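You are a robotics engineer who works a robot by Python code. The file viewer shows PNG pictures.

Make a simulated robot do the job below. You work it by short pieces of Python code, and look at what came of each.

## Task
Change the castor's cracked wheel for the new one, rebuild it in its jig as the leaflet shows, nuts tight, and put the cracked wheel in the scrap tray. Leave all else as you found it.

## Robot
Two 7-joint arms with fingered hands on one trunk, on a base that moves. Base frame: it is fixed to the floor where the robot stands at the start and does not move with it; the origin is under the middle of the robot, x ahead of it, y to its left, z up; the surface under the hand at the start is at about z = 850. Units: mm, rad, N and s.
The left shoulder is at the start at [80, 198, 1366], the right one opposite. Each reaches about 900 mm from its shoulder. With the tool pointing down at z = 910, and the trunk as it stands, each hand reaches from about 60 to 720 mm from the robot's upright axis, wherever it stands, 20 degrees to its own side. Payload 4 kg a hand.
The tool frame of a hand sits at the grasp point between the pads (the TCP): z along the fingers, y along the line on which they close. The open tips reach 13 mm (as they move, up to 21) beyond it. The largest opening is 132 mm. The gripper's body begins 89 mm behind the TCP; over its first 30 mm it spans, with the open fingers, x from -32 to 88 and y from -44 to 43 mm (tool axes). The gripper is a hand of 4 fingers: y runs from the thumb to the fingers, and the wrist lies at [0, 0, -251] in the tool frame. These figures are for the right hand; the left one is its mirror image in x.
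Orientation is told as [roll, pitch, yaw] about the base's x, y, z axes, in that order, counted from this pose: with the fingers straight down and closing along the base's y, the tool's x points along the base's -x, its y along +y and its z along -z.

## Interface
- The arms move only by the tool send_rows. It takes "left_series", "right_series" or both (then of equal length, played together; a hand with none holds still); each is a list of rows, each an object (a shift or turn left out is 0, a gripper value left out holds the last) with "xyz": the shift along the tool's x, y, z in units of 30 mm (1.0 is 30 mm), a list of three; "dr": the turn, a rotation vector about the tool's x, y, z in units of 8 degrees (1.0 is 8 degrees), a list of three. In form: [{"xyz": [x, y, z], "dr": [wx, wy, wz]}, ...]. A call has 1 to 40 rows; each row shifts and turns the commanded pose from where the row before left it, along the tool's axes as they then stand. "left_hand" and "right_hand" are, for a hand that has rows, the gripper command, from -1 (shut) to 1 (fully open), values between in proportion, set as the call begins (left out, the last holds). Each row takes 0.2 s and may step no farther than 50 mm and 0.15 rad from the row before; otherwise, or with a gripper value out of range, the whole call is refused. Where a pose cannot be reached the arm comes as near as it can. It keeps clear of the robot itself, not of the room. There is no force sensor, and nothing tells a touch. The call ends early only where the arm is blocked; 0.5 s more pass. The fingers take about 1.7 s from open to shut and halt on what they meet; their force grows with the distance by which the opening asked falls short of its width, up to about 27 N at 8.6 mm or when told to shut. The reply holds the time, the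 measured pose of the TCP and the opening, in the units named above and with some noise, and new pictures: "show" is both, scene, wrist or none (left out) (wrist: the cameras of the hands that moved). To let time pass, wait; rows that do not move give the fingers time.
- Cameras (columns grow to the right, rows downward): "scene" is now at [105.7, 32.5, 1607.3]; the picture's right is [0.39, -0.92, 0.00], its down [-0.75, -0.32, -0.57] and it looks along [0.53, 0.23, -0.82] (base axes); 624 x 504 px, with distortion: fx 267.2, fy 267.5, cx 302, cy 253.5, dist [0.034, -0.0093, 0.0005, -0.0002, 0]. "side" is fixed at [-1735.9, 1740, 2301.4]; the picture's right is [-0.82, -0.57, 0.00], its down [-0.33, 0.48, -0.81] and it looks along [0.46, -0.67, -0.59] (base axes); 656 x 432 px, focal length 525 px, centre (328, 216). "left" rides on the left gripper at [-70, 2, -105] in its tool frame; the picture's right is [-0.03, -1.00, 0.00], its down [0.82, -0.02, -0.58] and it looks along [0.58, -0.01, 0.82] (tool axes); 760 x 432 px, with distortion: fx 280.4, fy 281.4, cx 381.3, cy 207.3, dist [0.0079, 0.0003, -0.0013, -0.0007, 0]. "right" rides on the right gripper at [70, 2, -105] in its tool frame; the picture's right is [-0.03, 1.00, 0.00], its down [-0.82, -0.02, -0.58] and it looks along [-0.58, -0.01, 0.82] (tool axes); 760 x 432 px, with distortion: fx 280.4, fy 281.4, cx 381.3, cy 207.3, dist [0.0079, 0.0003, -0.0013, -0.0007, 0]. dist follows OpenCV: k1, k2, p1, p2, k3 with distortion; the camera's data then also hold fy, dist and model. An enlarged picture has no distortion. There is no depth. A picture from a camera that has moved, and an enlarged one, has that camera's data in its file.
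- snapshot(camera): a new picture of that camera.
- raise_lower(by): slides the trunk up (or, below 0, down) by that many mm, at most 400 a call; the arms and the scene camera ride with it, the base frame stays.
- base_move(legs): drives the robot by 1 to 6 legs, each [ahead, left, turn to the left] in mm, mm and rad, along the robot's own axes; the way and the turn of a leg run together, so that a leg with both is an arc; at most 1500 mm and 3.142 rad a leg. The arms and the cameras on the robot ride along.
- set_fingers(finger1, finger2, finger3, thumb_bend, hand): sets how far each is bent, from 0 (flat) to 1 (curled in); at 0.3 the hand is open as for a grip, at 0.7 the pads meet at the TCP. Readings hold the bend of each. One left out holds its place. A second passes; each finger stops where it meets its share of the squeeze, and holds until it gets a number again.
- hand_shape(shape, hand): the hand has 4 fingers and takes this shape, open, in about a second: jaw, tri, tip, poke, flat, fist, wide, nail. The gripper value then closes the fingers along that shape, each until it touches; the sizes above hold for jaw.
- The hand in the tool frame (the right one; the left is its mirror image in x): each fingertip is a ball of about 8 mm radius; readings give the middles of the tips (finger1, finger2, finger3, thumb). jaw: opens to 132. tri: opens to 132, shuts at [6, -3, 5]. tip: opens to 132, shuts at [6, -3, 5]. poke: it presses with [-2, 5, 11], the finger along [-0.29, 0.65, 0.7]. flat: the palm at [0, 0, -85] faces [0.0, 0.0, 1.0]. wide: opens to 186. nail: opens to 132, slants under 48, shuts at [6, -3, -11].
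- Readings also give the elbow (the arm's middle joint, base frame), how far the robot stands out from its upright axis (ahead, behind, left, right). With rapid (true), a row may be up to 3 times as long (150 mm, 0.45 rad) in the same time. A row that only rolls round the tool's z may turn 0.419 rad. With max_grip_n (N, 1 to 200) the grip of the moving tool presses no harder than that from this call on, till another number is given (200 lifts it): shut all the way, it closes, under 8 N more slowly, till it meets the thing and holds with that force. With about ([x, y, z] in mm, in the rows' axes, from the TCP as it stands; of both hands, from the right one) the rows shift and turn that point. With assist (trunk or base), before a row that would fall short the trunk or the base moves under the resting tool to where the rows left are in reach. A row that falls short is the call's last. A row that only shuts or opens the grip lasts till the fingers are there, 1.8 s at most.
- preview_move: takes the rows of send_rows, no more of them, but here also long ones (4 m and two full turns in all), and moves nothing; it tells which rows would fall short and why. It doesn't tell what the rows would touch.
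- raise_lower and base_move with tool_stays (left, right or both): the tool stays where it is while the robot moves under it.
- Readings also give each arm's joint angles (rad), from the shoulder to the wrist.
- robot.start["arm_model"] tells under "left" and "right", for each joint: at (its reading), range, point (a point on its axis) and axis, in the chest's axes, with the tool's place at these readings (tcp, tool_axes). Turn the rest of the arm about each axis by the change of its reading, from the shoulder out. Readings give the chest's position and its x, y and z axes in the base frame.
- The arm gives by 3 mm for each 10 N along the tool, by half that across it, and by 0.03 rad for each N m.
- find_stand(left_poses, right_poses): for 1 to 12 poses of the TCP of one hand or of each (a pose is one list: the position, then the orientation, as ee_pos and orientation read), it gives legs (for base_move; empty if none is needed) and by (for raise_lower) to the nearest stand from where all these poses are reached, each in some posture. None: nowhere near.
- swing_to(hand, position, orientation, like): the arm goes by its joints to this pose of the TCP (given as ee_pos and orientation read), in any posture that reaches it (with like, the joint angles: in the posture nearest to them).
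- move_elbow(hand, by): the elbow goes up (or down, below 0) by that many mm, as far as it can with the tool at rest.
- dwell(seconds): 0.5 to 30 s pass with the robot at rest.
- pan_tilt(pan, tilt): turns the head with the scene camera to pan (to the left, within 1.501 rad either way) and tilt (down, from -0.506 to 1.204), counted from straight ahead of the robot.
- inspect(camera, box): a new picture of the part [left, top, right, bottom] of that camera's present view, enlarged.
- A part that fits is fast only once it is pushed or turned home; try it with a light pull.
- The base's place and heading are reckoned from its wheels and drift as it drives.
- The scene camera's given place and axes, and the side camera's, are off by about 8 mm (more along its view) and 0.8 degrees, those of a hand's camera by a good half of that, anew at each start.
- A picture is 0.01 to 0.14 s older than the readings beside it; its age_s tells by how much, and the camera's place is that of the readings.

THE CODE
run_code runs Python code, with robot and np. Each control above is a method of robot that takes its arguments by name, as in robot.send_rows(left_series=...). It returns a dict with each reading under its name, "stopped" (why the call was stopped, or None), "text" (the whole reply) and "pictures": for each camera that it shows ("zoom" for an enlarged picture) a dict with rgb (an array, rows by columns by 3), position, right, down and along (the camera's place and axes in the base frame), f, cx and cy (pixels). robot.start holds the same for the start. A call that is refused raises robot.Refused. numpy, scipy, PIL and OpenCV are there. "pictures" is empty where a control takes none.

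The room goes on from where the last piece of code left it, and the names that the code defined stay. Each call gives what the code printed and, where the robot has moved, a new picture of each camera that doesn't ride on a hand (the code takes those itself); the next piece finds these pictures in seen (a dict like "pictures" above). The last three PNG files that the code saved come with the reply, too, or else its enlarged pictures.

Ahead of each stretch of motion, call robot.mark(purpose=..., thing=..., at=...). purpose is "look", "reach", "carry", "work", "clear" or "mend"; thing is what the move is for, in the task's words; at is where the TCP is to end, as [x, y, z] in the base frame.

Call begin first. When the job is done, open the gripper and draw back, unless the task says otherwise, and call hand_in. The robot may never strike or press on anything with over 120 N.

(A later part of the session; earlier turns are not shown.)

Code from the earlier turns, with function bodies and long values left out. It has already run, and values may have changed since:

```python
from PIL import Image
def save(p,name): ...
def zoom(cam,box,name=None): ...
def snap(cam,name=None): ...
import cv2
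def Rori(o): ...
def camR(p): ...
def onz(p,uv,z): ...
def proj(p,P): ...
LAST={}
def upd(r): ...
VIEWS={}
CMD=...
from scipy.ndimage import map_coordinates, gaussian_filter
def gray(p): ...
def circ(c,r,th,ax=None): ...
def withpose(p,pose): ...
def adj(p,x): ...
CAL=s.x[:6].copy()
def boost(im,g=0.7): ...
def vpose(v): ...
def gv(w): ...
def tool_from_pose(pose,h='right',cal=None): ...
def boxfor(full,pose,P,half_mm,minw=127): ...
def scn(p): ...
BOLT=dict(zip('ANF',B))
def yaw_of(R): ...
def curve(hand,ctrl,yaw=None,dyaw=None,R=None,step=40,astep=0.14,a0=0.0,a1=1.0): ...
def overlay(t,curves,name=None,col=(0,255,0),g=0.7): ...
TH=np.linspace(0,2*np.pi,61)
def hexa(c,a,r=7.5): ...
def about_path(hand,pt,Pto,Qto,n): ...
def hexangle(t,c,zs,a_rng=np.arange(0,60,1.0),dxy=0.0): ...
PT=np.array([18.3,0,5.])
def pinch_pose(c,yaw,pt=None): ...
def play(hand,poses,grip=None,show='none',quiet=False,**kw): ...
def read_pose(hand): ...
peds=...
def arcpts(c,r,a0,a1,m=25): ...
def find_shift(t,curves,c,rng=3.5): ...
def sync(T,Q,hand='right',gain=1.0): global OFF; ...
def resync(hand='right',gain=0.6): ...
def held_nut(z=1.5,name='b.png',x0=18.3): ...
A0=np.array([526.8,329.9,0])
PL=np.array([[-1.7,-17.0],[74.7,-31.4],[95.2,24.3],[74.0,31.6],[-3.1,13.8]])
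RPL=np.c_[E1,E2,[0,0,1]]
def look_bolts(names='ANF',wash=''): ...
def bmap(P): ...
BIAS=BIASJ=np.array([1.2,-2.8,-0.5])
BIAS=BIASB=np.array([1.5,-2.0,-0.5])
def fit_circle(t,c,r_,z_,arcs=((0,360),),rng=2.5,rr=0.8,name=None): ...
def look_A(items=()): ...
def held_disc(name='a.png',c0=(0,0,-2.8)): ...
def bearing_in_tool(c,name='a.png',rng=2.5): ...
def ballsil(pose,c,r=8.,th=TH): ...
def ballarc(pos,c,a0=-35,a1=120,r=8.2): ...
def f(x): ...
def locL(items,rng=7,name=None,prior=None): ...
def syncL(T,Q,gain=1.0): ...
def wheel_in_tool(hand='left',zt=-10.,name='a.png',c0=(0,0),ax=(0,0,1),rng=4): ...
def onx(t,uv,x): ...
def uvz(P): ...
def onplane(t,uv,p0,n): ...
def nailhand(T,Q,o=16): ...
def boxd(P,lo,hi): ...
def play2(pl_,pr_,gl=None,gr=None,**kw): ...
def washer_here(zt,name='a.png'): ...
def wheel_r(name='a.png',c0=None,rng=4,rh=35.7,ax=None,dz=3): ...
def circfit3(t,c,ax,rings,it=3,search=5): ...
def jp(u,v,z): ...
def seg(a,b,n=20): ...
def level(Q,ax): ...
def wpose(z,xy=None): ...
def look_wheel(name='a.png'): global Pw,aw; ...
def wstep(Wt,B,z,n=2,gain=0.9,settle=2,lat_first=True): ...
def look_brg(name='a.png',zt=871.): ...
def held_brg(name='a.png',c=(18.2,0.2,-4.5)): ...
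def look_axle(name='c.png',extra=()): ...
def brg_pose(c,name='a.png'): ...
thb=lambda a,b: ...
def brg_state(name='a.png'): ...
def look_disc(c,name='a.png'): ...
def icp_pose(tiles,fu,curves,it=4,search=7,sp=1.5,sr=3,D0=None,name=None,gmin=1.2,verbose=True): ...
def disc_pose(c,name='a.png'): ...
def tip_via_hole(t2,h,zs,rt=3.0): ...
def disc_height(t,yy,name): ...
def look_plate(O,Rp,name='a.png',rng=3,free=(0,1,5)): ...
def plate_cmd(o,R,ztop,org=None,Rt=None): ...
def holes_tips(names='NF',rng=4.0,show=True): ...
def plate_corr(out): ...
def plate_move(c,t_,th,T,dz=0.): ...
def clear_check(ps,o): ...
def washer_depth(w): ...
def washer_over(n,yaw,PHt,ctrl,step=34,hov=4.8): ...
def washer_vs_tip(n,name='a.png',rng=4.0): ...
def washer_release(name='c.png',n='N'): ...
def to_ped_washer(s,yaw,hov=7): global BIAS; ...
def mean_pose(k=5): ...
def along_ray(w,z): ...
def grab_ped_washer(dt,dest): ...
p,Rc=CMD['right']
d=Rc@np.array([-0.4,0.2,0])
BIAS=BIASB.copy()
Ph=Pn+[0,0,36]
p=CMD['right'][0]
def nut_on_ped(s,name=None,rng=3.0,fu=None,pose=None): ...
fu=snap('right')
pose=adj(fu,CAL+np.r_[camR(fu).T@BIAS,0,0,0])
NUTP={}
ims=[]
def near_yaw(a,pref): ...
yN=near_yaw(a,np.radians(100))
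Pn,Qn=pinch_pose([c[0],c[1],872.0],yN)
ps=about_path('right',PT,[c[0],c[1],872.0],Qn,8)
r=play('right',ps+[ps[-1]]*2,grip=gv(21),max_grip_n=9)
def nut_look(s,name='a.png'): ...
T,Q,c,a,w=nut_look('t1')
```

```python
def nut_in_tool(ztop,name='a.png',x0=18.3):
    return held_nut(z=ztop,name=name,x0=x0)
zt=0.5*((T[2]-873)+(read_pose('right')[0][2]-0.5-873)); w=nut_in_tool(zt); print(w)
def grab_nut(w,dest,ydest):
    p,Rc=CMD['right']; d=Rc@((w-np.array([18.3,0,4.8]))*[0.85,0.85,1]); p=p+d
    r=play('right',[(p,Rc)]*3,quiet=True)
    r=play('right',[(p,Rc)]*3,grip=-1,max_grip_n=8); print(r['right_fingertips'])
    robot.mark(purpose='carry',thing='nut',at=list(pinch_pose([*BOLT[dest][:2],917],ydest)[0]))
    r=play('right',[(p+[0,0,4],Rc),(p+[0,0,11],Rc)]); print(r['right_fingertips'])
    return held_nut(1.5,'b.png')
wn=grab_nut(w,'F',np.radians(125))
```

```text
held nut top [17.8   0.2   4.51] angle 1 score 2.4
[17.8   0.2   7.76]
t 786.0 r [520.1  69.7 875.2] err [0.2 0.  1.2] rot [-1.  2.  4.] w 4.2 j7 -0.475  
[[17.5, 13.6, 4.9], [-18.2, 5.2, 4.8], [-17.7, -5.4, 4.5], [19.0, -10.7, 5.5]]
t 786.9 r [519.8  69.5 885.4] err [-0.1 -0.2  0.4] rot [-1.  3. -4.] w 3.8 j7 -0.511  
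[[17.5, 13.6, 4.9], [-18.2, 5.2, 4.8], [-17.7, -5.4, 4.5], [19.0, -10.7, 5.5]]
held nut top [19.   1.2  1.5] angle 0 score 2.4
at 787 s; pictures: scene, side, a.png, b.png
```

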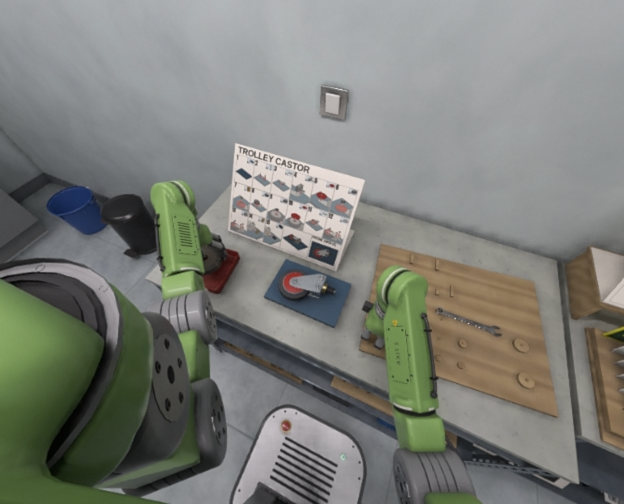

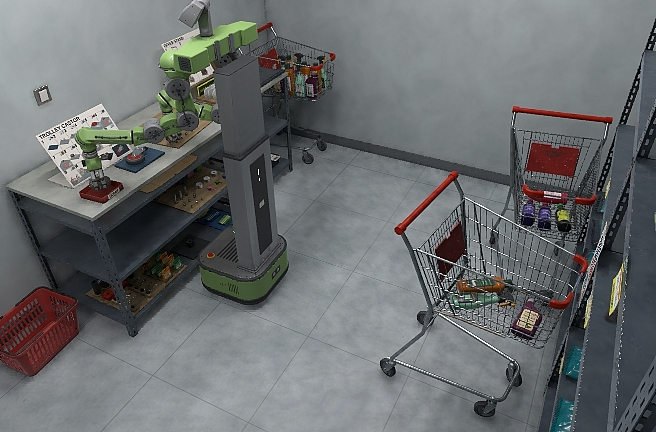

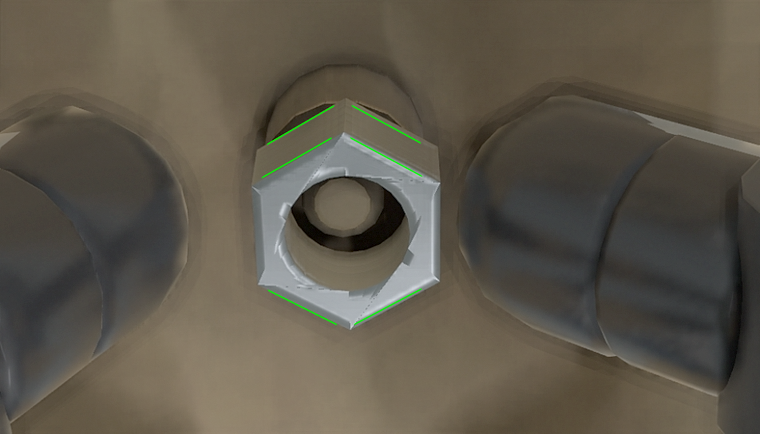

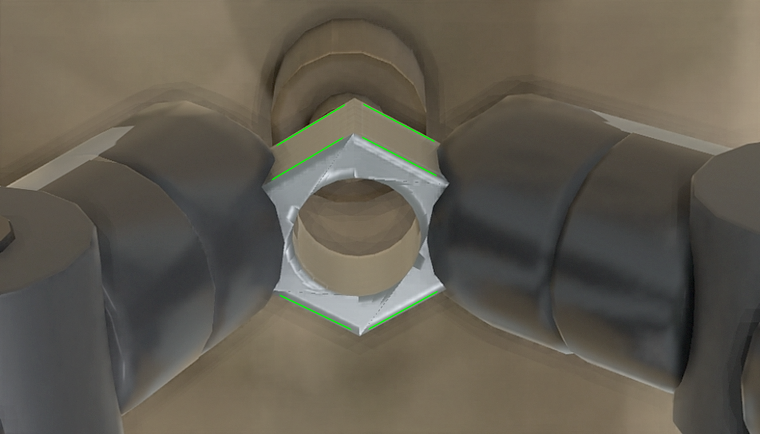

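```python
def tip_through(n,top_t,thick,rin,name='a.png',rng=4.0,pose=None):
    fu=snap('right')
    if pose is None:
        pose=adj(fu,CAL+np.r_[camR(fu).T@BIAS,0,0,0]); T,Q=tool_from_pose(pose); dz=0.5*(read_pose('right')[0][2]-0.5-T[2]); pose=(pose[0]+[0,0,dz],pose[1])
    T,Q=tool_from_pose(pose)
    t=withpose(zoom('right',[345,112,410,180]),pose); h=T+Q@top_t; ax=-Q[:,2]
    if '_gx' not in t: t['_gy'],t['_gx']=np.gradient(gray(t).mean(-1))
    M=np.zeros(t['rgb'].shape[:2],np.uint8); M2=M.copy()
    cv2.fillConvexPoly(M,proj(t,circ(h,rin-0.35,TH,ax)).astype(np.int32),1); cv2.fillConvexPoly(M2,proj(t,circ(h-min(thick,max(0,h[2]-919.5))*ax,rin-0.35,TH,ax)).astype(np.int32),1)
    M=(M*M2).astype(float)
    c0=BOLT[n]; cvs=[circ(c0,3.0,TH),circ(c0-[0,0,1.3],3.95,TH)]; U0=np.vstack([proj(t,c) for c in cvs]); nn=[]
    for c in cvs:
        u=proj(t,c); dd=np.gradient(u,axis=0); m=np.c_[dd[:,1],-dd[:,0]]; nn.append(m/np.linalg.norm(m,axis=1)[:,None])
    nn=np.vstack(nn); g=np.arange(-rng,rng+.01,0.1); S=np.stack(np.meshgrid(g,g),-1).reshape(-1,2)
    J=np.stack([proj(t,c0+[1,0,0])-proj(t,c0),proj(t,c0+[0,1,0])-proj(t,c0)]); X=U0[None]+(S@J)[:,None]; co=[X[...,1],X[...,0]]
    e=np.sqrt(np.abs(map_coordinates(t['_gx'],co,order=1)*nn[:,0]+map_coordinates(t['_gy'],co,order=1)*nn[:,1])); m=map_coordinates(M,co,order=0)
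    sc=(e*m).sum(1)/(m.sum(1)+0.1*len(U0))-0.03*(S**2).sum(1); k=sc.argmax(); B=c0+[*S[k],0]
    im=overlay(t,[circ(h,rin,TH,ax)],None,g=0.6)
    for c in (circ(B,3.0,TH),circ(B-[0,0,1.3],3.95,TH)): cv2.polylines(im,[(proj(t,c)*16).astype(np.int32)],False,(255,0,255),1,cv2.LINE_AA,4)
    Image.fromarray(np.hstack([im,boost(t['rgb'],0.6)])).save(name)
    print('top',h,'tip',B,'tip - part',(B-h)[:2],'map - part',(c0-h)[:2],'%.2f'%sc[k]); return h,B,Q
def nut_over(n,yaw,wn,ctrl,dyaw=None):
    global BIAS
    resync(gain=0.6); BIAS=BIASJ.copy(); Qn=Rori([0,0,yaw]); Ph=BOLT[n]+[0,0,6.5]-Qn@wn; p=CMD['right'][0]
    ps=curve('right',[p+ctrl[0],Ph+ctrl[1],Ph],yaw=yaw,dyaw=dyaw,step=38,a0=0.1,a1=0.85); print([x[0].round(0).tolist() for x in ps])
    return play('right',ps+[ps[-1]]*4)
def nut_vs_tip(n,others):
    w=held_nut(1.5,'b.png'); v,T,Q=look_bolts(others,wash=others)
    h,B,Q=tip_through(n,w-[0,0,3.25],6.5,4.35,pose=vpose(v),rng=2.0); return w,h,B,T,Q
r=nut_over('F',np.radians(125),wn,([0,0,80],[-5,-35,28]))
wn,h,B,T,Q=nut_vs_tip('F','NA'); save(snap('right'),'c.png')
```

```text
[[521.0, 73.0, 903.0], [526.0, 96.0, 929.0], [534.0, 129.0, 942.0], [542.0, 163.0, 948.0], [550.0, 198.0, 950.0], [558.0, 233.0, 947.0], [566.0, 268.0, 939.0], [568.0, 283.0, 931.0]]
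t 789.5 r [571.8 284.6 930.4] err [ 3.3  1.3 -0.3] rot [ 0.  3. -3.] w 3.8 j7 -0.588  
held nut top [19.1  1.4  1.5] angle 0 score 2.0
w217 TCP [566.66 289.24 926.08] off [-1.79  5.94 -4.67] bias [-1.54  1.82 -5.65] res [('bN', 1.1, [1.4, 9.5]), ('bA', 2.7, [-1.7, -2.2])]
top [576.39 272.75 924.55] tip [576.87 268.85 919.5 ] tip - part [ 0.48 -3.9 ] map - part [ 1.98 -5.7 ] 1.15
at 790 s; pictures: scene, side, b.png, a.png, c.png
```

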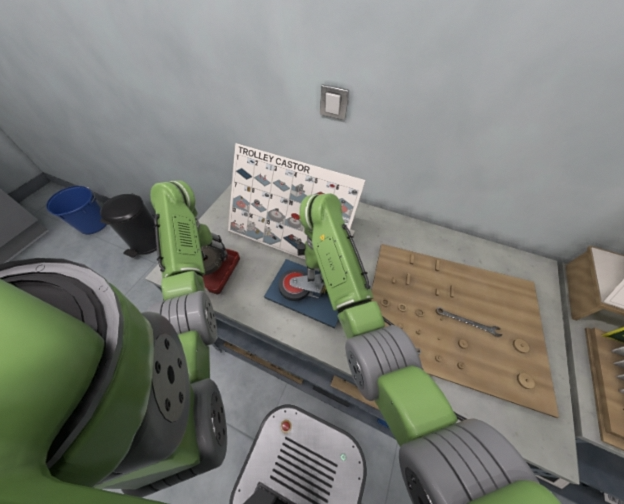

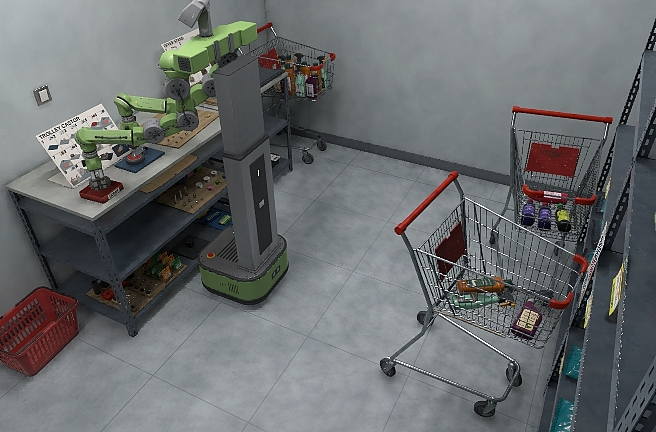

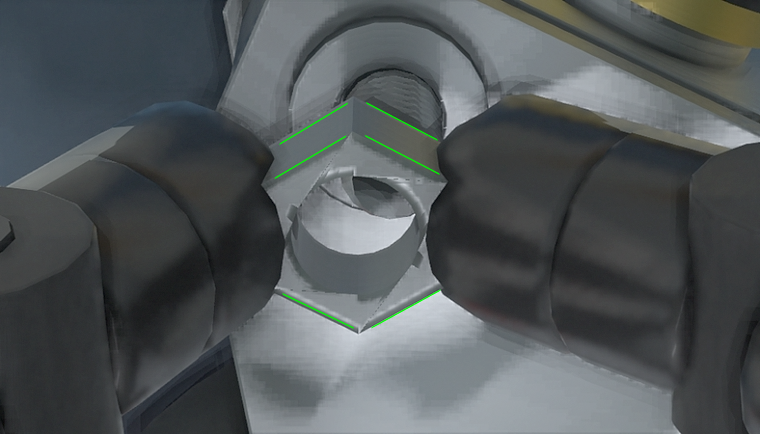

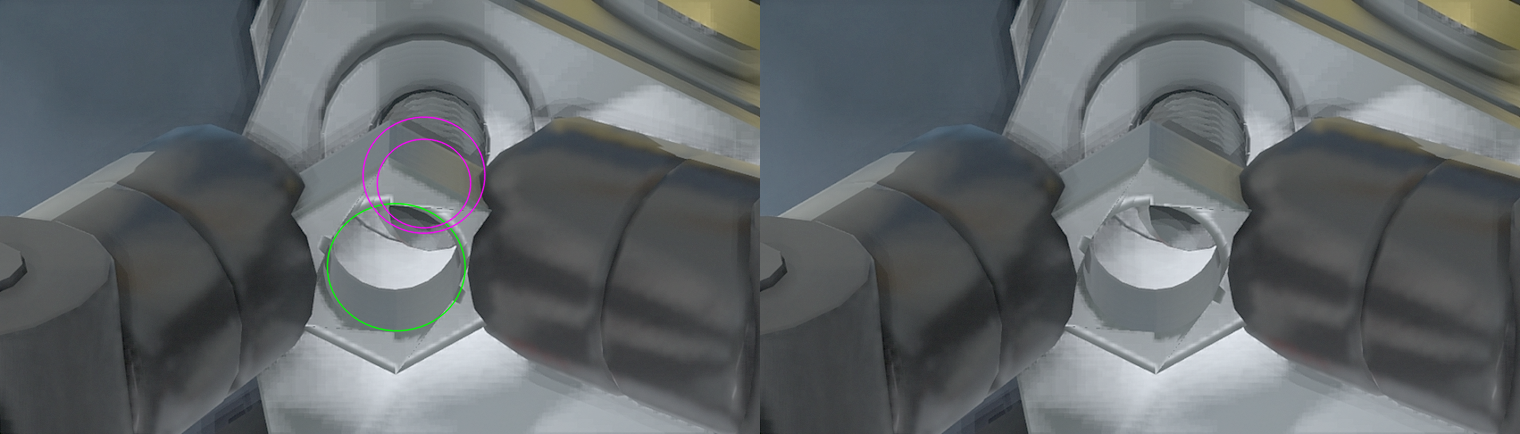

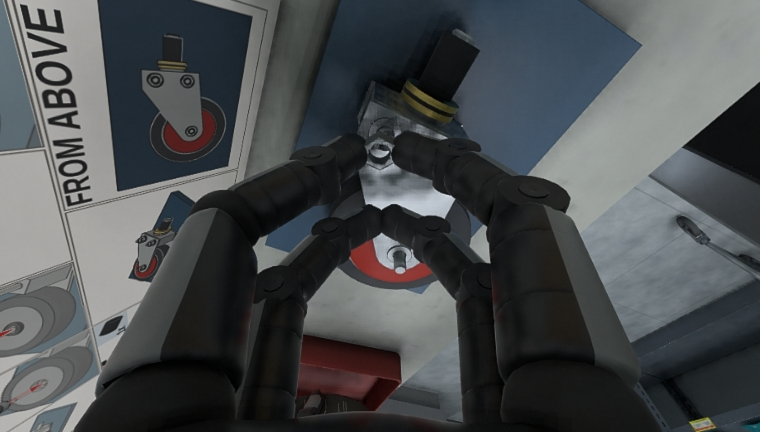

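```python
def nut_vs_tip(n,rng=3.0):
    w=held_nut(1.5,None)
    h,B,Q=tip_through(n,w-[0,0,3.25],6.5,4.35,rng=rng)
    fu=snap('right'); pose=adj(fu,CAL+np.r_[camR(fu).T@BIAS,0,0,0]); T,Q=tool_from_pose(pose); dz=0.5*(read_pose('right')[0][2]-0.5-T[2]); pose=(pose[0]+[0,0,dz],pose[1]); T=T+[0,0,dz]
    t=withpose(zoom('right',[345,105,415,160]),pose); yy=np.degrees(yaw_of(Q))+180; c=np.array([*BOLT[n][:2],907.3])
    uv,s=find_shift(t,[arcpts(c,7.85,yy-60,yy+60),arcpts(c,4.4,yy-40,yy+40)],c,4); Wc=onz(t,uv,907.3); overlay(t,[arcpts(Wc,7.85,yy-60,yy+60),arcpts(Wc,4.4,yy-40,yy+40)],'b.png')
    print('washer',Wc,'washer - nut',(Wc-h)[:2],'%.1f'%s); return w,h,B,Wc,T,Q
wn,h,B,Wc,T,Q=nut_vs_tip('F')
```

```text
held nut top [19.15  1.4   1.5 ] angle 1 score 2.0
top [579.07 268.08 929.04] tip [576.97 266.95 919.5 ] tip - part [-2.1  -1.14] map - part [-0.7  -1.04] 2.11
washer [576.97 267.49 907.3 ] washer - nut [-2.1  -0.59] 2.8
at 790 s; pictures: a.png, b.png
```

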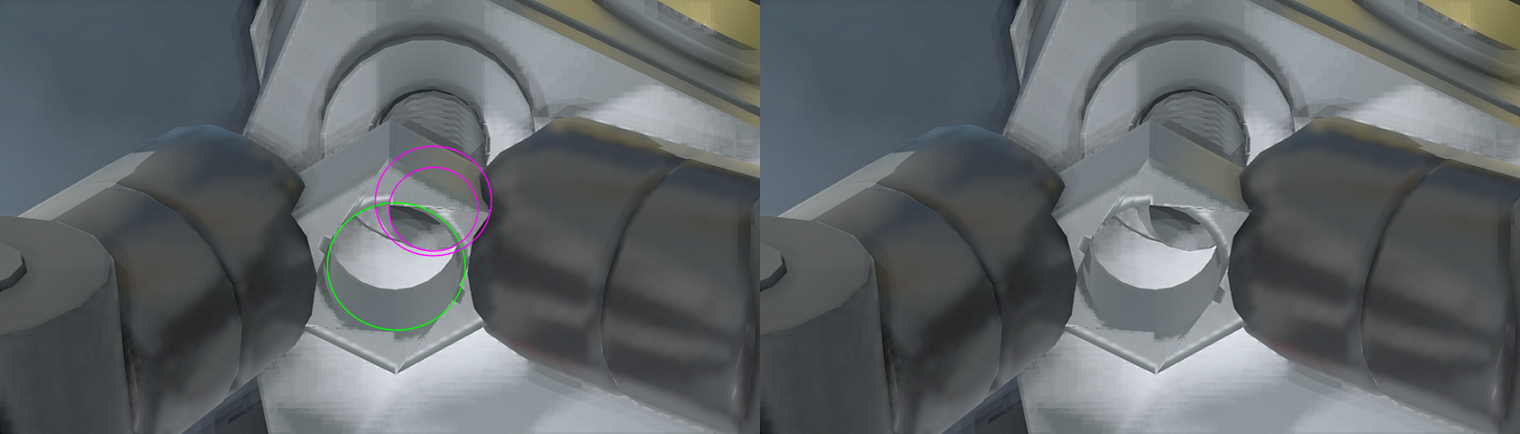

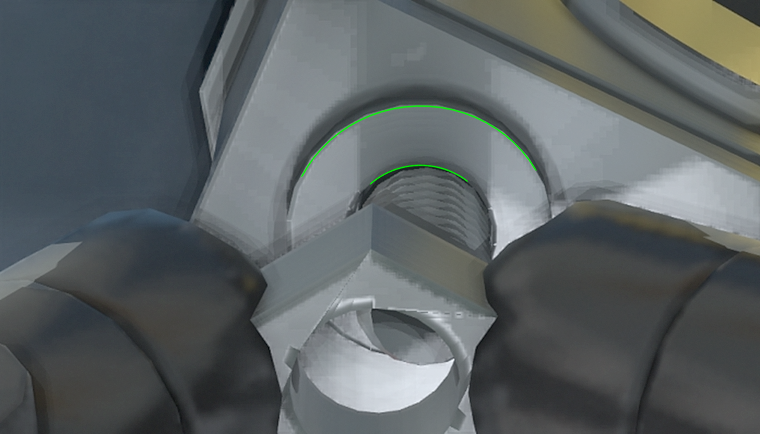

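```python
p,Rc=CMD['right']; d=np.r_[(B-h)[:2]*0.85,-1.5]
r=play('right',[(p+d,Rc)]*3)
wn,h,B,Wc,T,Q=nut_vs_tip('F',2.5)
```

```text
t 790.2 r [570.8 282.7 930.4] err [4.1 0.4 1.2] rot [ 1.  2. -3.] w 3.8 j7 -0.586  
held nut top [19.2   1.25  1.5 ] angle 0 score 2.0
top [579.82 266.24 928.34] tip [578.17 266.85 919.5 ] tip - part [-1.65  0.61] map - part [-1.45  0.81] 2.75
washer [578.27 267.25 907.3 ] washer - nut [-1.55  1.01] 2.8
at 790 s; pictures: scene, side, a.png, b.png
```

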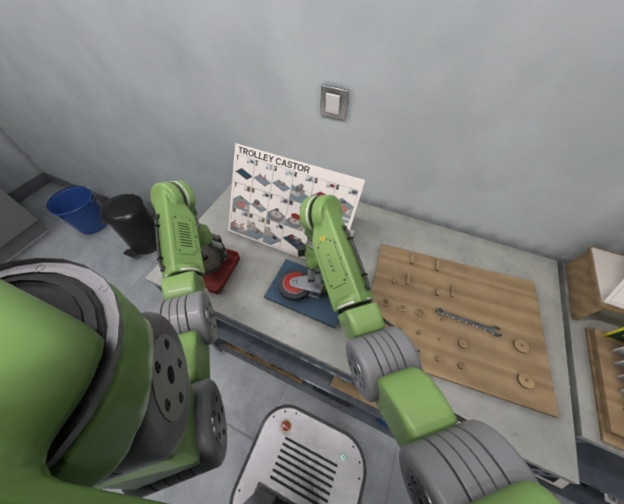

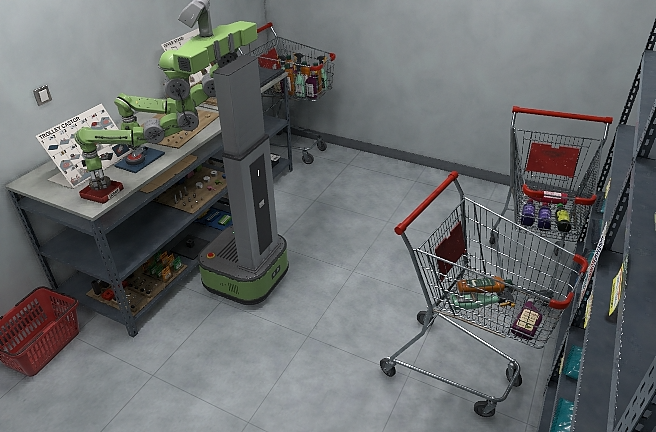

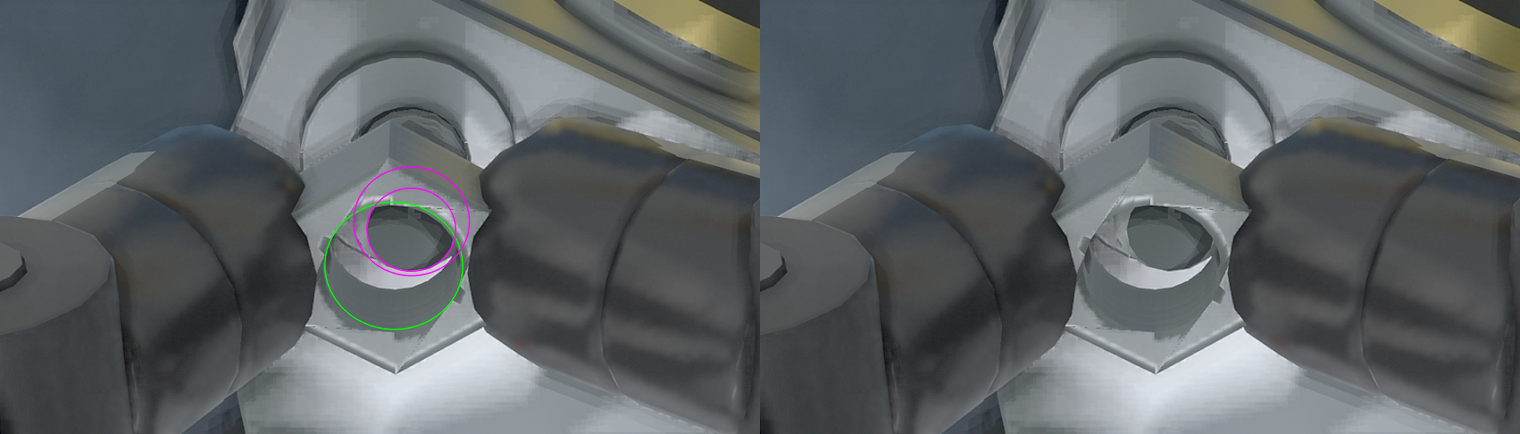

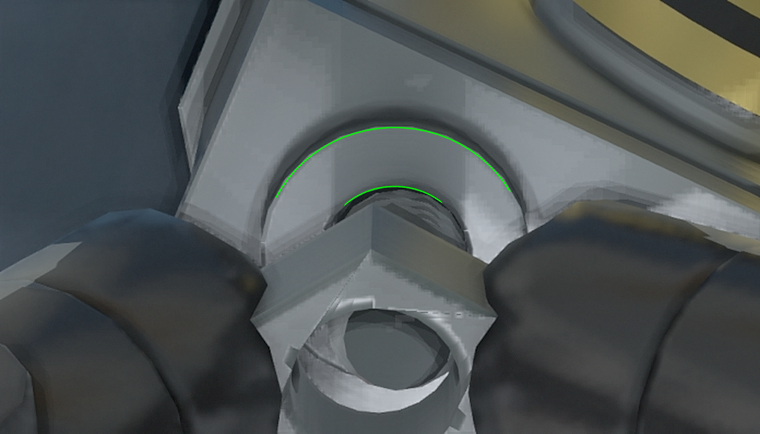

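```python
p,Rc=CMD['right']; d=Q@np.array([-1.05,0.85,1.3])
r=play('right',[(p+d,Rc)]*3)
wn,h,B,Wc,T,Q=nut_vs_tip('F',2.5); print(Q.T@(B-h))
```

```text
t 791.0 r [568.1 283.1 928.7] err [2.7 0.4 0.7] rot [ 1.  2. -3.] w 3.8 j7 -0.583  
held nut top [19.2   1.25  1.5 ] angle 0 score 2.1
top [576.75 266.46 927.59] tip [577.27 266.55 919.5 ] tip - part [0.52 0.09] map - part [1.62 0.59] 2.31
washer [577.33 266.97 907.3 ] washer - nut [0.59 0.52] 2.7
[ 0.25 -0.47  8.09]
at 791 s; pictures: scene, side, a.png, b.png
```

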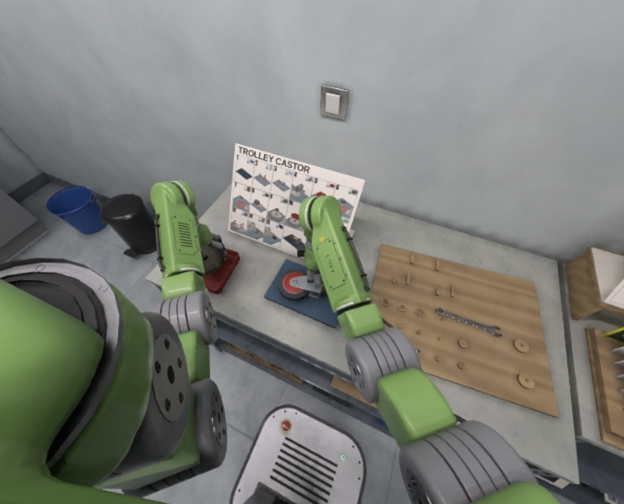

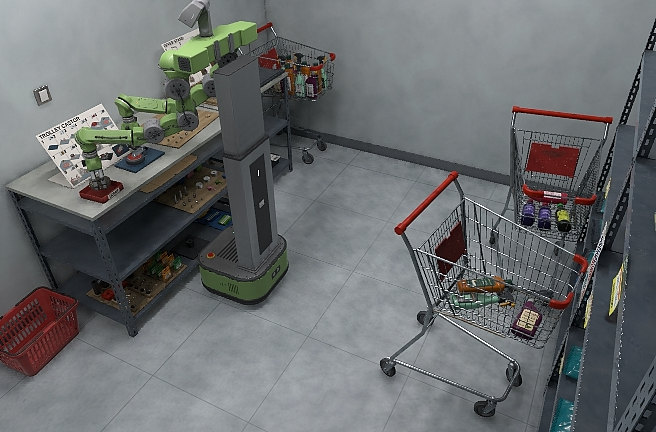

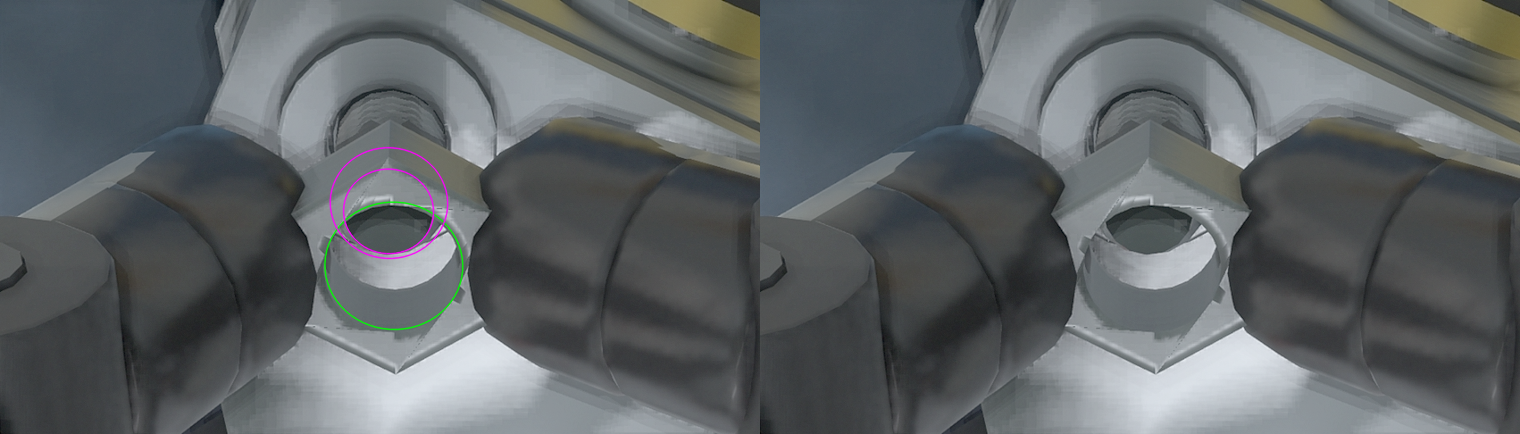

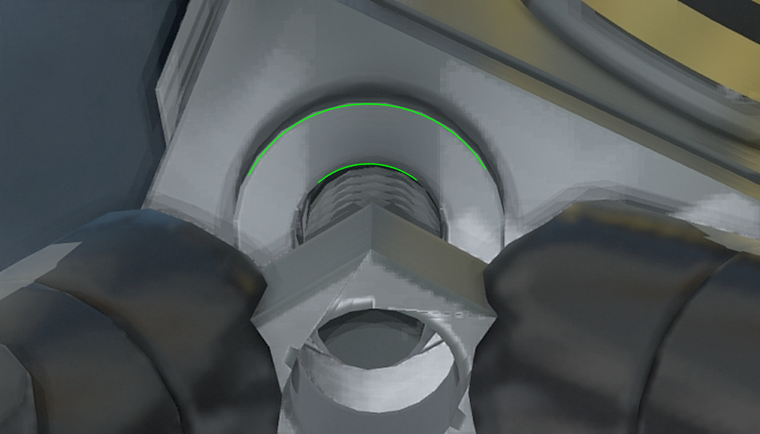

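```python
p,Rc=CMD['right']; d=Q@np.array([0.15,-0.35,0])
r=play('right',[(p+d-[0,0,z],Rc) for z in (1,2.5,4,5.5,7,7)]); print(r['right_fingertips'])
wn,h,B,Wc,T,Q=nut_vs_tip('F',2.5); print(Q.T@(B-h))
```

```text
t 792.6 r [566.3 283.2 922.7] err [0.5 0.4 1.7] rot [ 1.  2. -3.] w 1.6 j7 -0.567  
[[17.9, 9.2, 4.1], [-17.2, 5.4, 4.7], [-17.3, -3.9, 4.6], [18.9, -7.9, 3.5]]
held nut top [19.9 -1.   1.5] angle 15 score 1.3
top [578.83 265.8  920.84] tip [579.67 268.15 919.5 ] tip - part [0.84 2.35] map - part [-0.46  1.25] 1.23
washer [577.73 265.34 907.3 ] washer - nut [-1.1  -0.46] 2.7
[-1.44 -2.03  1.34]
at 793 s; pictures: scene, side, a.png, b.png
```

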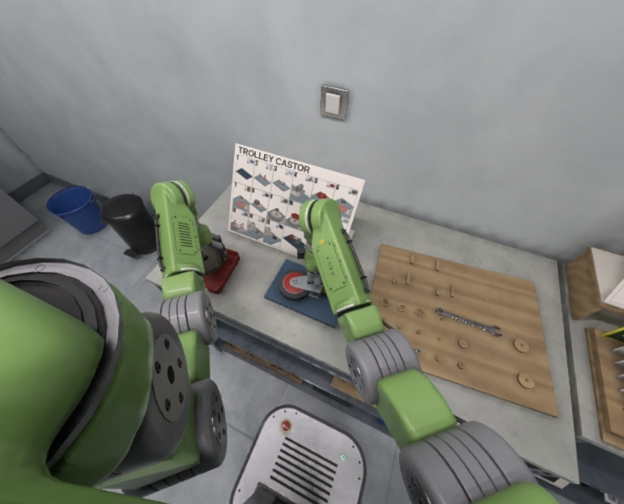

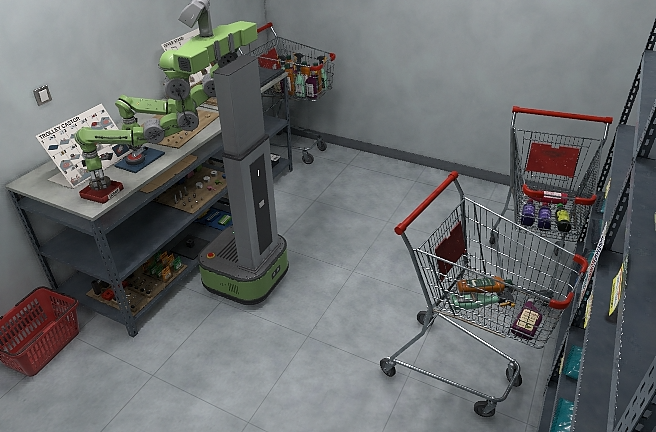

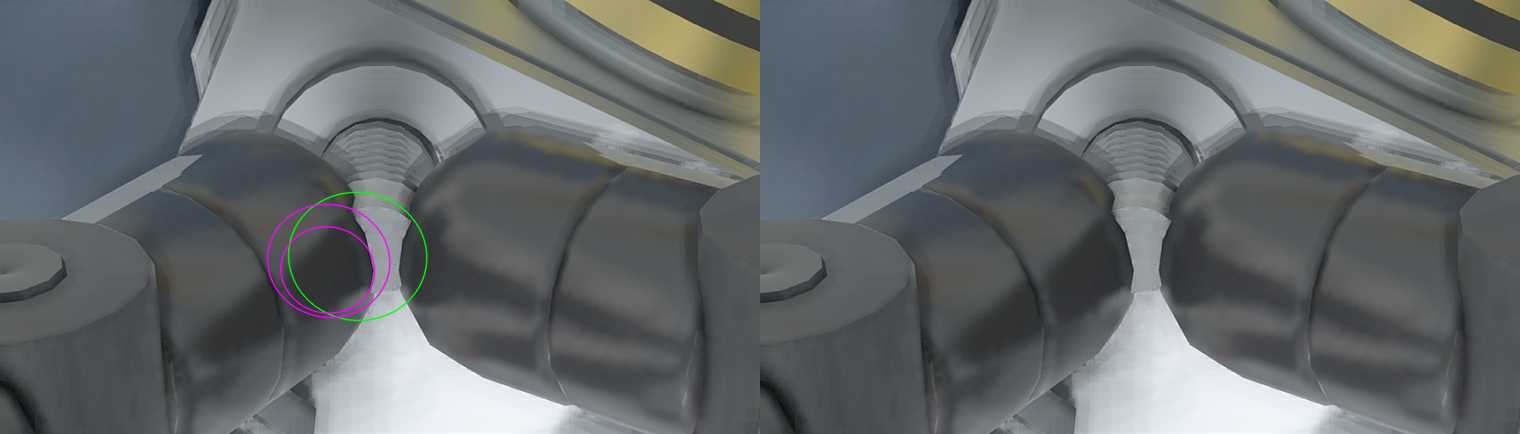

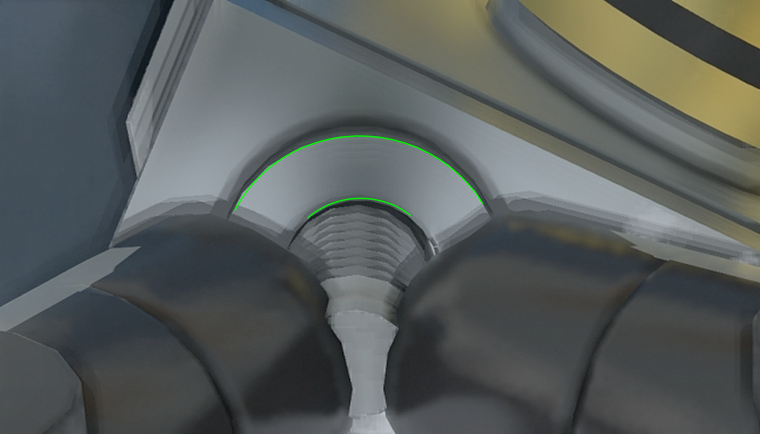

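```python
save(snap('right'),'a.png'); save(zoom('scene',[240,230,400,350]),'b.png'); save(zoom('side',[100,125,190,185]),'c.png')
```

```text
at 793 s; pictures: a.png, b.png, c.png
```

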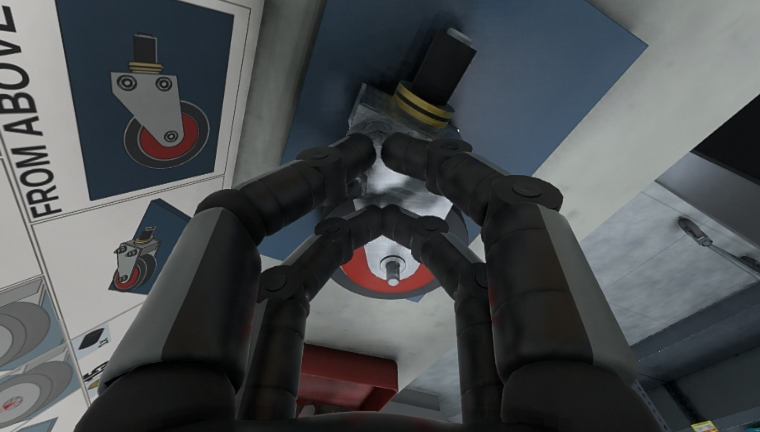

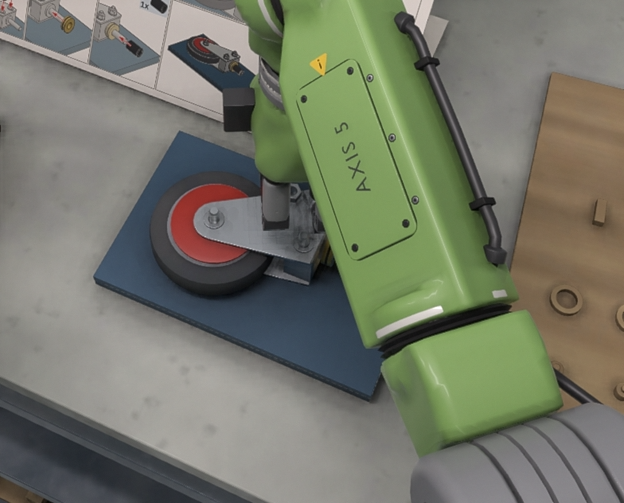

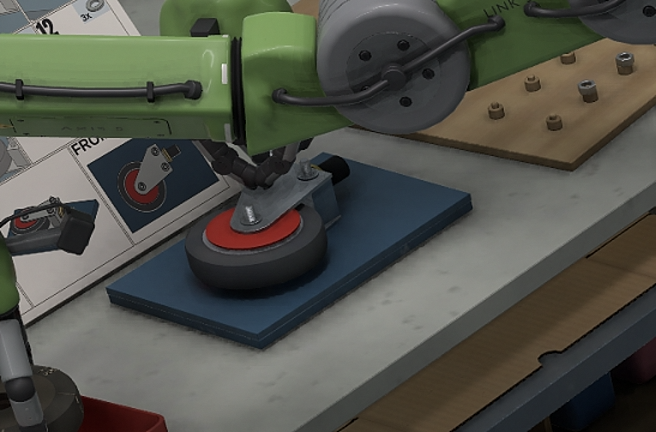

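```python
fu=snap('right'); pose=adj(fu,CAL+np.r_[camR(fu).T@BIAS,0,0,0])
ta=withpose(zoom('right',[315,155,400,215]),pose); Image.fromarray(boost(ta['rgb'],0.6)).save('a.png'); tb=scn(zoom('scene',[304,268,328,288])); Image.fromarray(boost(tb['rgb'],0.7)).save('b.png'); print(LAST['right_fingertips'],LAST['time_s'])
```

```text
[[17.9, 9.2, 4.1], [-17.2, 5.4, 4.7], [-17.3, -3.9, 4.6], [18.9, -7.9, 3.5]] 792.6
at 793 s; pictures: a.png, b.png
```

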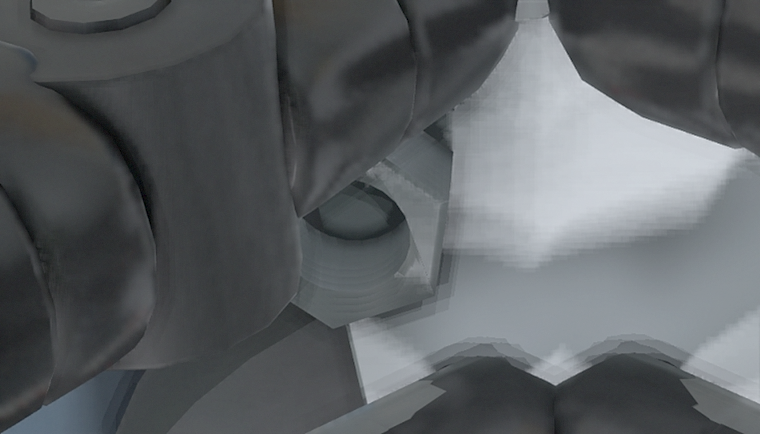

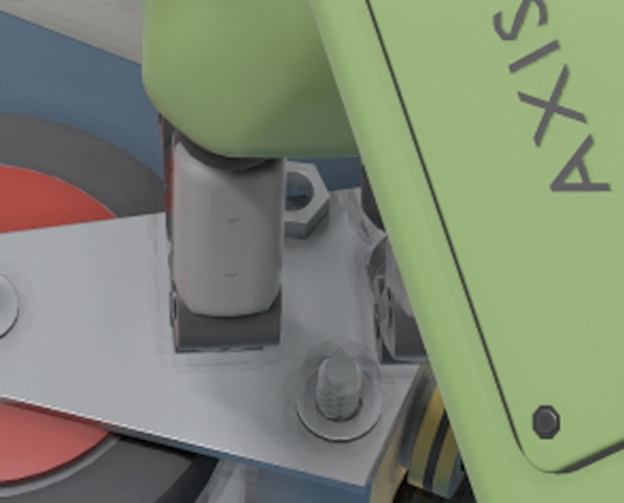

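```python
T,Q=tool_from_pose(pose); print(T,read_pose('right')[0])
pts_s=[(305,162),(329,195),(301,223)]
print('scene corners',[onz(tb,np.array(u,float),912.2).round(1).tolist() for u in [(312,165),(330,196),(299,223)]])
print('hand corners',[onz(ta,np.array(u,float),912.2).round(1).tolist() for u in [(380,159),(447,203),(436,293),(334,328),(292,302)]])
PLh=np.array([A0[:2]+RPL[:2,:2]@q for q in PL]); print(PLh)
best=(-1,)
k=np.linspace(0.1,0.9,8)[:,None]
for a in np.arange(0,60,2.):
    c=np.array([573,290,912.2]); V=hexa(c,np.radians(a),7.4)
    U=proj(ta,V); idx=[i for i in range(6) if (U[i,0]+U[i+1,0])/2>proj(ta,c)[0]-30 and (U[i,1]+U[i+1,1])/2>proj(ta,c)[1]-70]
    cv=[V[i]*(1-k)+V[i+1]*k for i in idx]; uv,s=find_shift(ta,cv,c,7)
    if s>best[0]: best=(s,a,onz(ta,uv,912.2))
print(best); NL=best[2]; overlay(ta,[hexa(NL,np.radians(best[1]),7.4),circ(NL,4.35,TH),np.c_[np.r_[PLh,PLh[:1]],np.full(6,905.7)]],'a.png',g=0.6); overlay(tb,[hexa(NL,np.radians(best[1]),7.4),np.c_[np.r_[PLh,PLh[:1]],np.full(6,905.7)]],'b.png')
print('in tool',Q.T@(NL-T),'uv',uvz(NL),'plate frame',(NL-A0)@RPL)
```

```text
[566.61 281.54 922.45] [566.28 283.22 922.7 ]
scene corners [[582.9, 290.9, 912.2], [578.8, 284.5, 912.2], [570.6, 286.4, 912.2]]
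hand corners [[576.8, 283.9, 912.2], [571.5, 284.3, 912.2], [568.5, 290.7, 912.2], [572.8, 296.9, 912.2], [576.2, 296.6, 912.2]]
[[510.94 323.56]
 [533.44 249.14]
 [592.31 256.68]
 [589.   278.85]
 [537.61 339.02]]
(np.float64(2.1781854877485523), np.float64(56.0), array([576.06, 290.6 , 912.2 ]))
in tool [ -2.03 -12.92  10.26] uv [  1.   23.6 912.2] plate frame [ 57.6   25.55 912.2 ]
at 793 s; pictures: a.png, b.png
```

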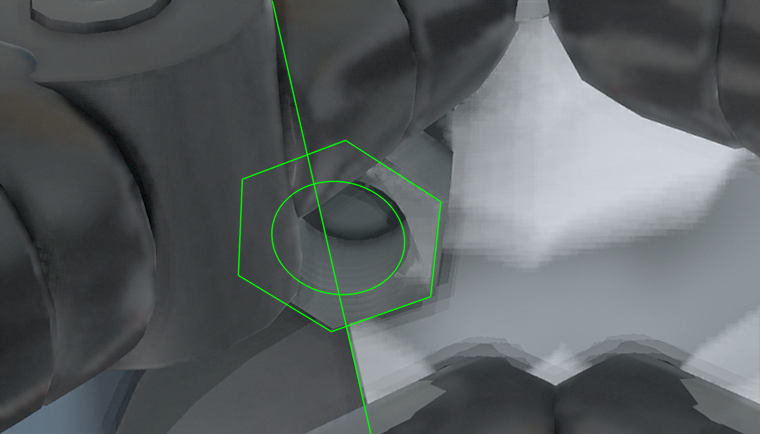

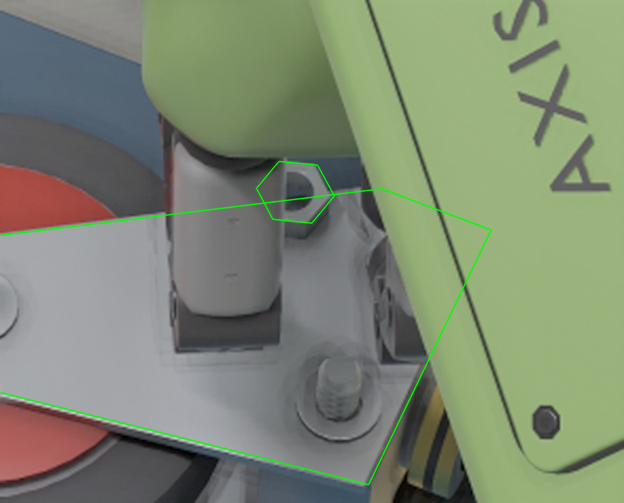

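```python
sync(T,Q,gain=0.6)
yL_=np.radians(56); QL_=Rori([0,0,yL_]); PNT=np.array([18.3,0,-4.5]); Pg=NL-QL_@PNT
robot.mark(purpose='mend',thing='nut',at=list(Pg))
p,Rc=CMD['right']
r=play('right',[(p+[0,0,7],Rc),(p+[0,0,20],Rc)])
r=upd(robot.hand_shape(shape='nail',hand='right'))
Ph=Pg+[0,0,15]; p=CMD['right'][0]
ps=curve('right',[p+[5,8,4],Ph+[0,0,22],Ph],yaw=yL_,step=20,astep=0.135,a0=0,a1=0.8); print([x[0].round(0).tolist() for x in ps]); print(clear_check(ps+[(Pg,QL_)],13))
r=play('right',ps+[ps[-1]]*3,grip=gv(14),max_grip_n=9); print(r['right_fingertips'])
v,T,Q=look_bolts('ANF',wash='ANF'); save(VIEWS[v]['full'],'b.png')
zt=T[2]-912.2; w=held_nut(zt,'a.png'); print('nut top',T+Q@(w-[0,0,3.25]))
```

```text
t 793.7 r [565.8 283.7 941.3] err [-0.5  1.7 -0.5] rot [ 1.  3. -2.] w 0.0 j7 -0.616  
[[567.0, 283.0, 942.0], [569.0, 286.0, 943.0], [572.0, 289.0, 944.0], [574.0, 292.0, 944.0], [576.0, 295.0, 943.0], [579.0, 297.0, 942.0], [581.0, 300.0, 940.0], [583.0, 302.0, 938.0], [584.0, 304.0, 935.0], [585.0, 305.0, 931.0], [586.0, 306.0, 923.0]]
[26. 27. 28. 28. 27. 27. 25. 23. 20. 17. 11.  4.]
t 797.9 r [586.  306.4 921.5] err [-0.3  0.6 -1.2] rot [-1.  3.  1.] w 13.5 j7 0.723  
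[[18.4, 15.3, -9.6], [-17.9, 14.8, -10.7], [-17.8, -14.5, -11.0], [18.2, -15.0, -10.2]]
w218 TCP [585.72 305.91 922.21] off [-0.58  0.14 -0.49] bias [ 1.02 -2.03  0.02] res [('bA', 2.2, [0.5, 0.5]), ('bN', 2.7, [0.1, 1.7]), ('bF', 2.3, [-0.4, -3.6])]
held nut top [17.85 -0.3  10.01] angle 1 score 2.6
nut top [575.94 290.96 912.22]
at 798 s; pictures: scene, side, b.png, a.png
```

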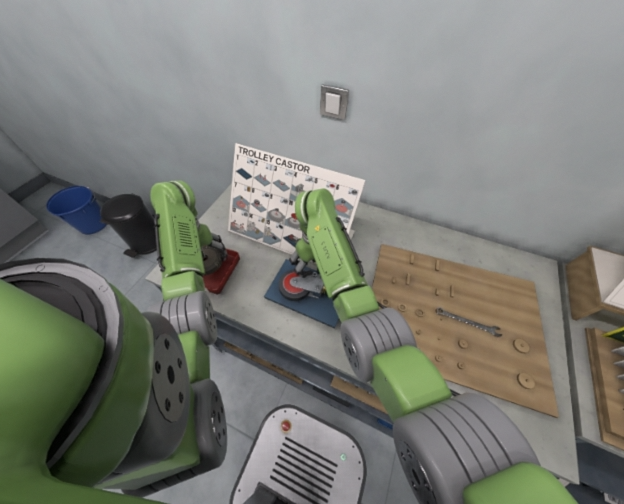

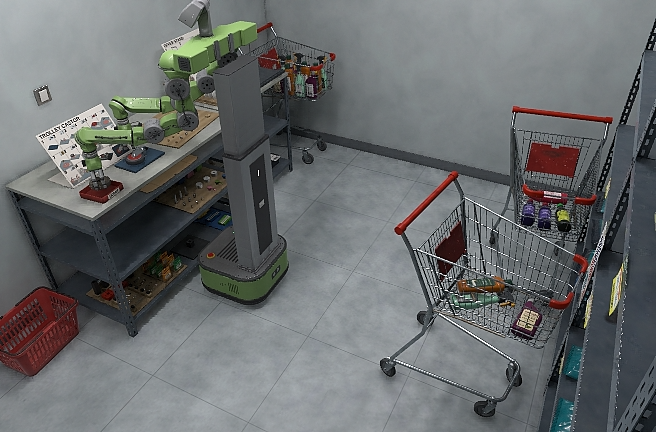

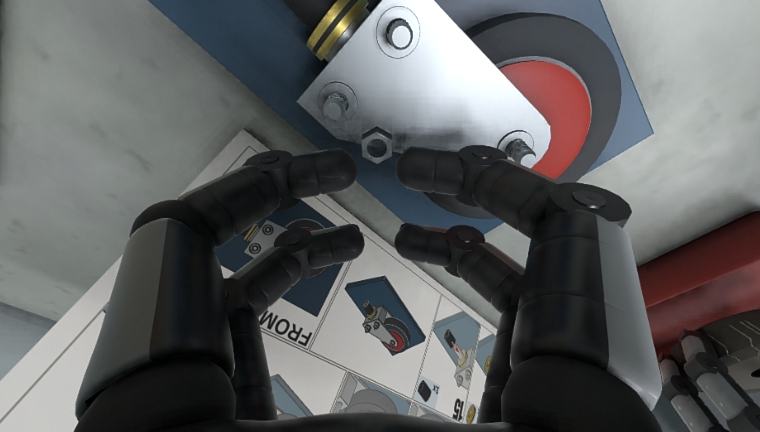

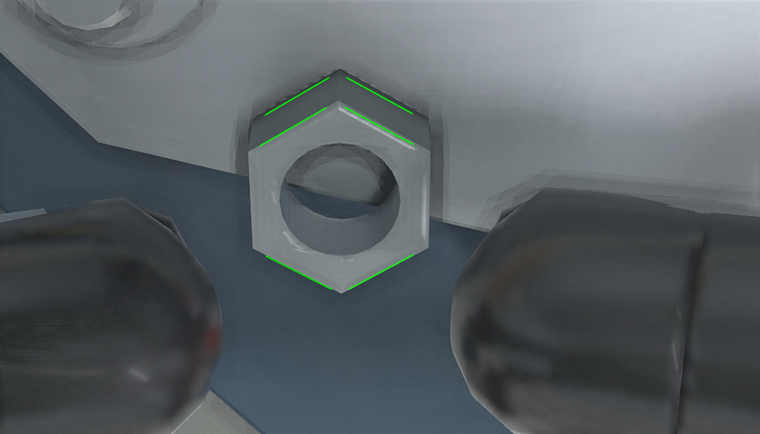

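```python
p,Rc=CMD['right']; d=Q@np.array([-0.3,-0.2,14.2])
r=play('right',[(p+d*[1,1,k],Rc) for k in (0.4,0.75,1,1,1)])
v,T,Q=look_bolts('NF',wash='NF'); zt=T[2]-912.2; w=held_nut(zt,'a.png'); print('nut top',T+Q@(w-[0,0,3.25]))
```

```text
t 799.0 r [586.  305.9 906.8] err [-0.6  0.  -1.7] rot [-1.  3.  1.] w 13.5 j7 0.757  
w219 TCP [585.85 305.13 907.02] off [-0.73 -0.79 -1.48] bias [ 0.66 -1.87 -0.87] res [('bN', 2.7, [1.0, 2.0]), ('bF', 2.3, [-0.6, -1.7])]
held nut top [17.65  0.35 -5.18] angle 1 score 2.5
nut top [575.68 290.7  912.2 ]
at 799 s; pictures: scene, side, a.png
```

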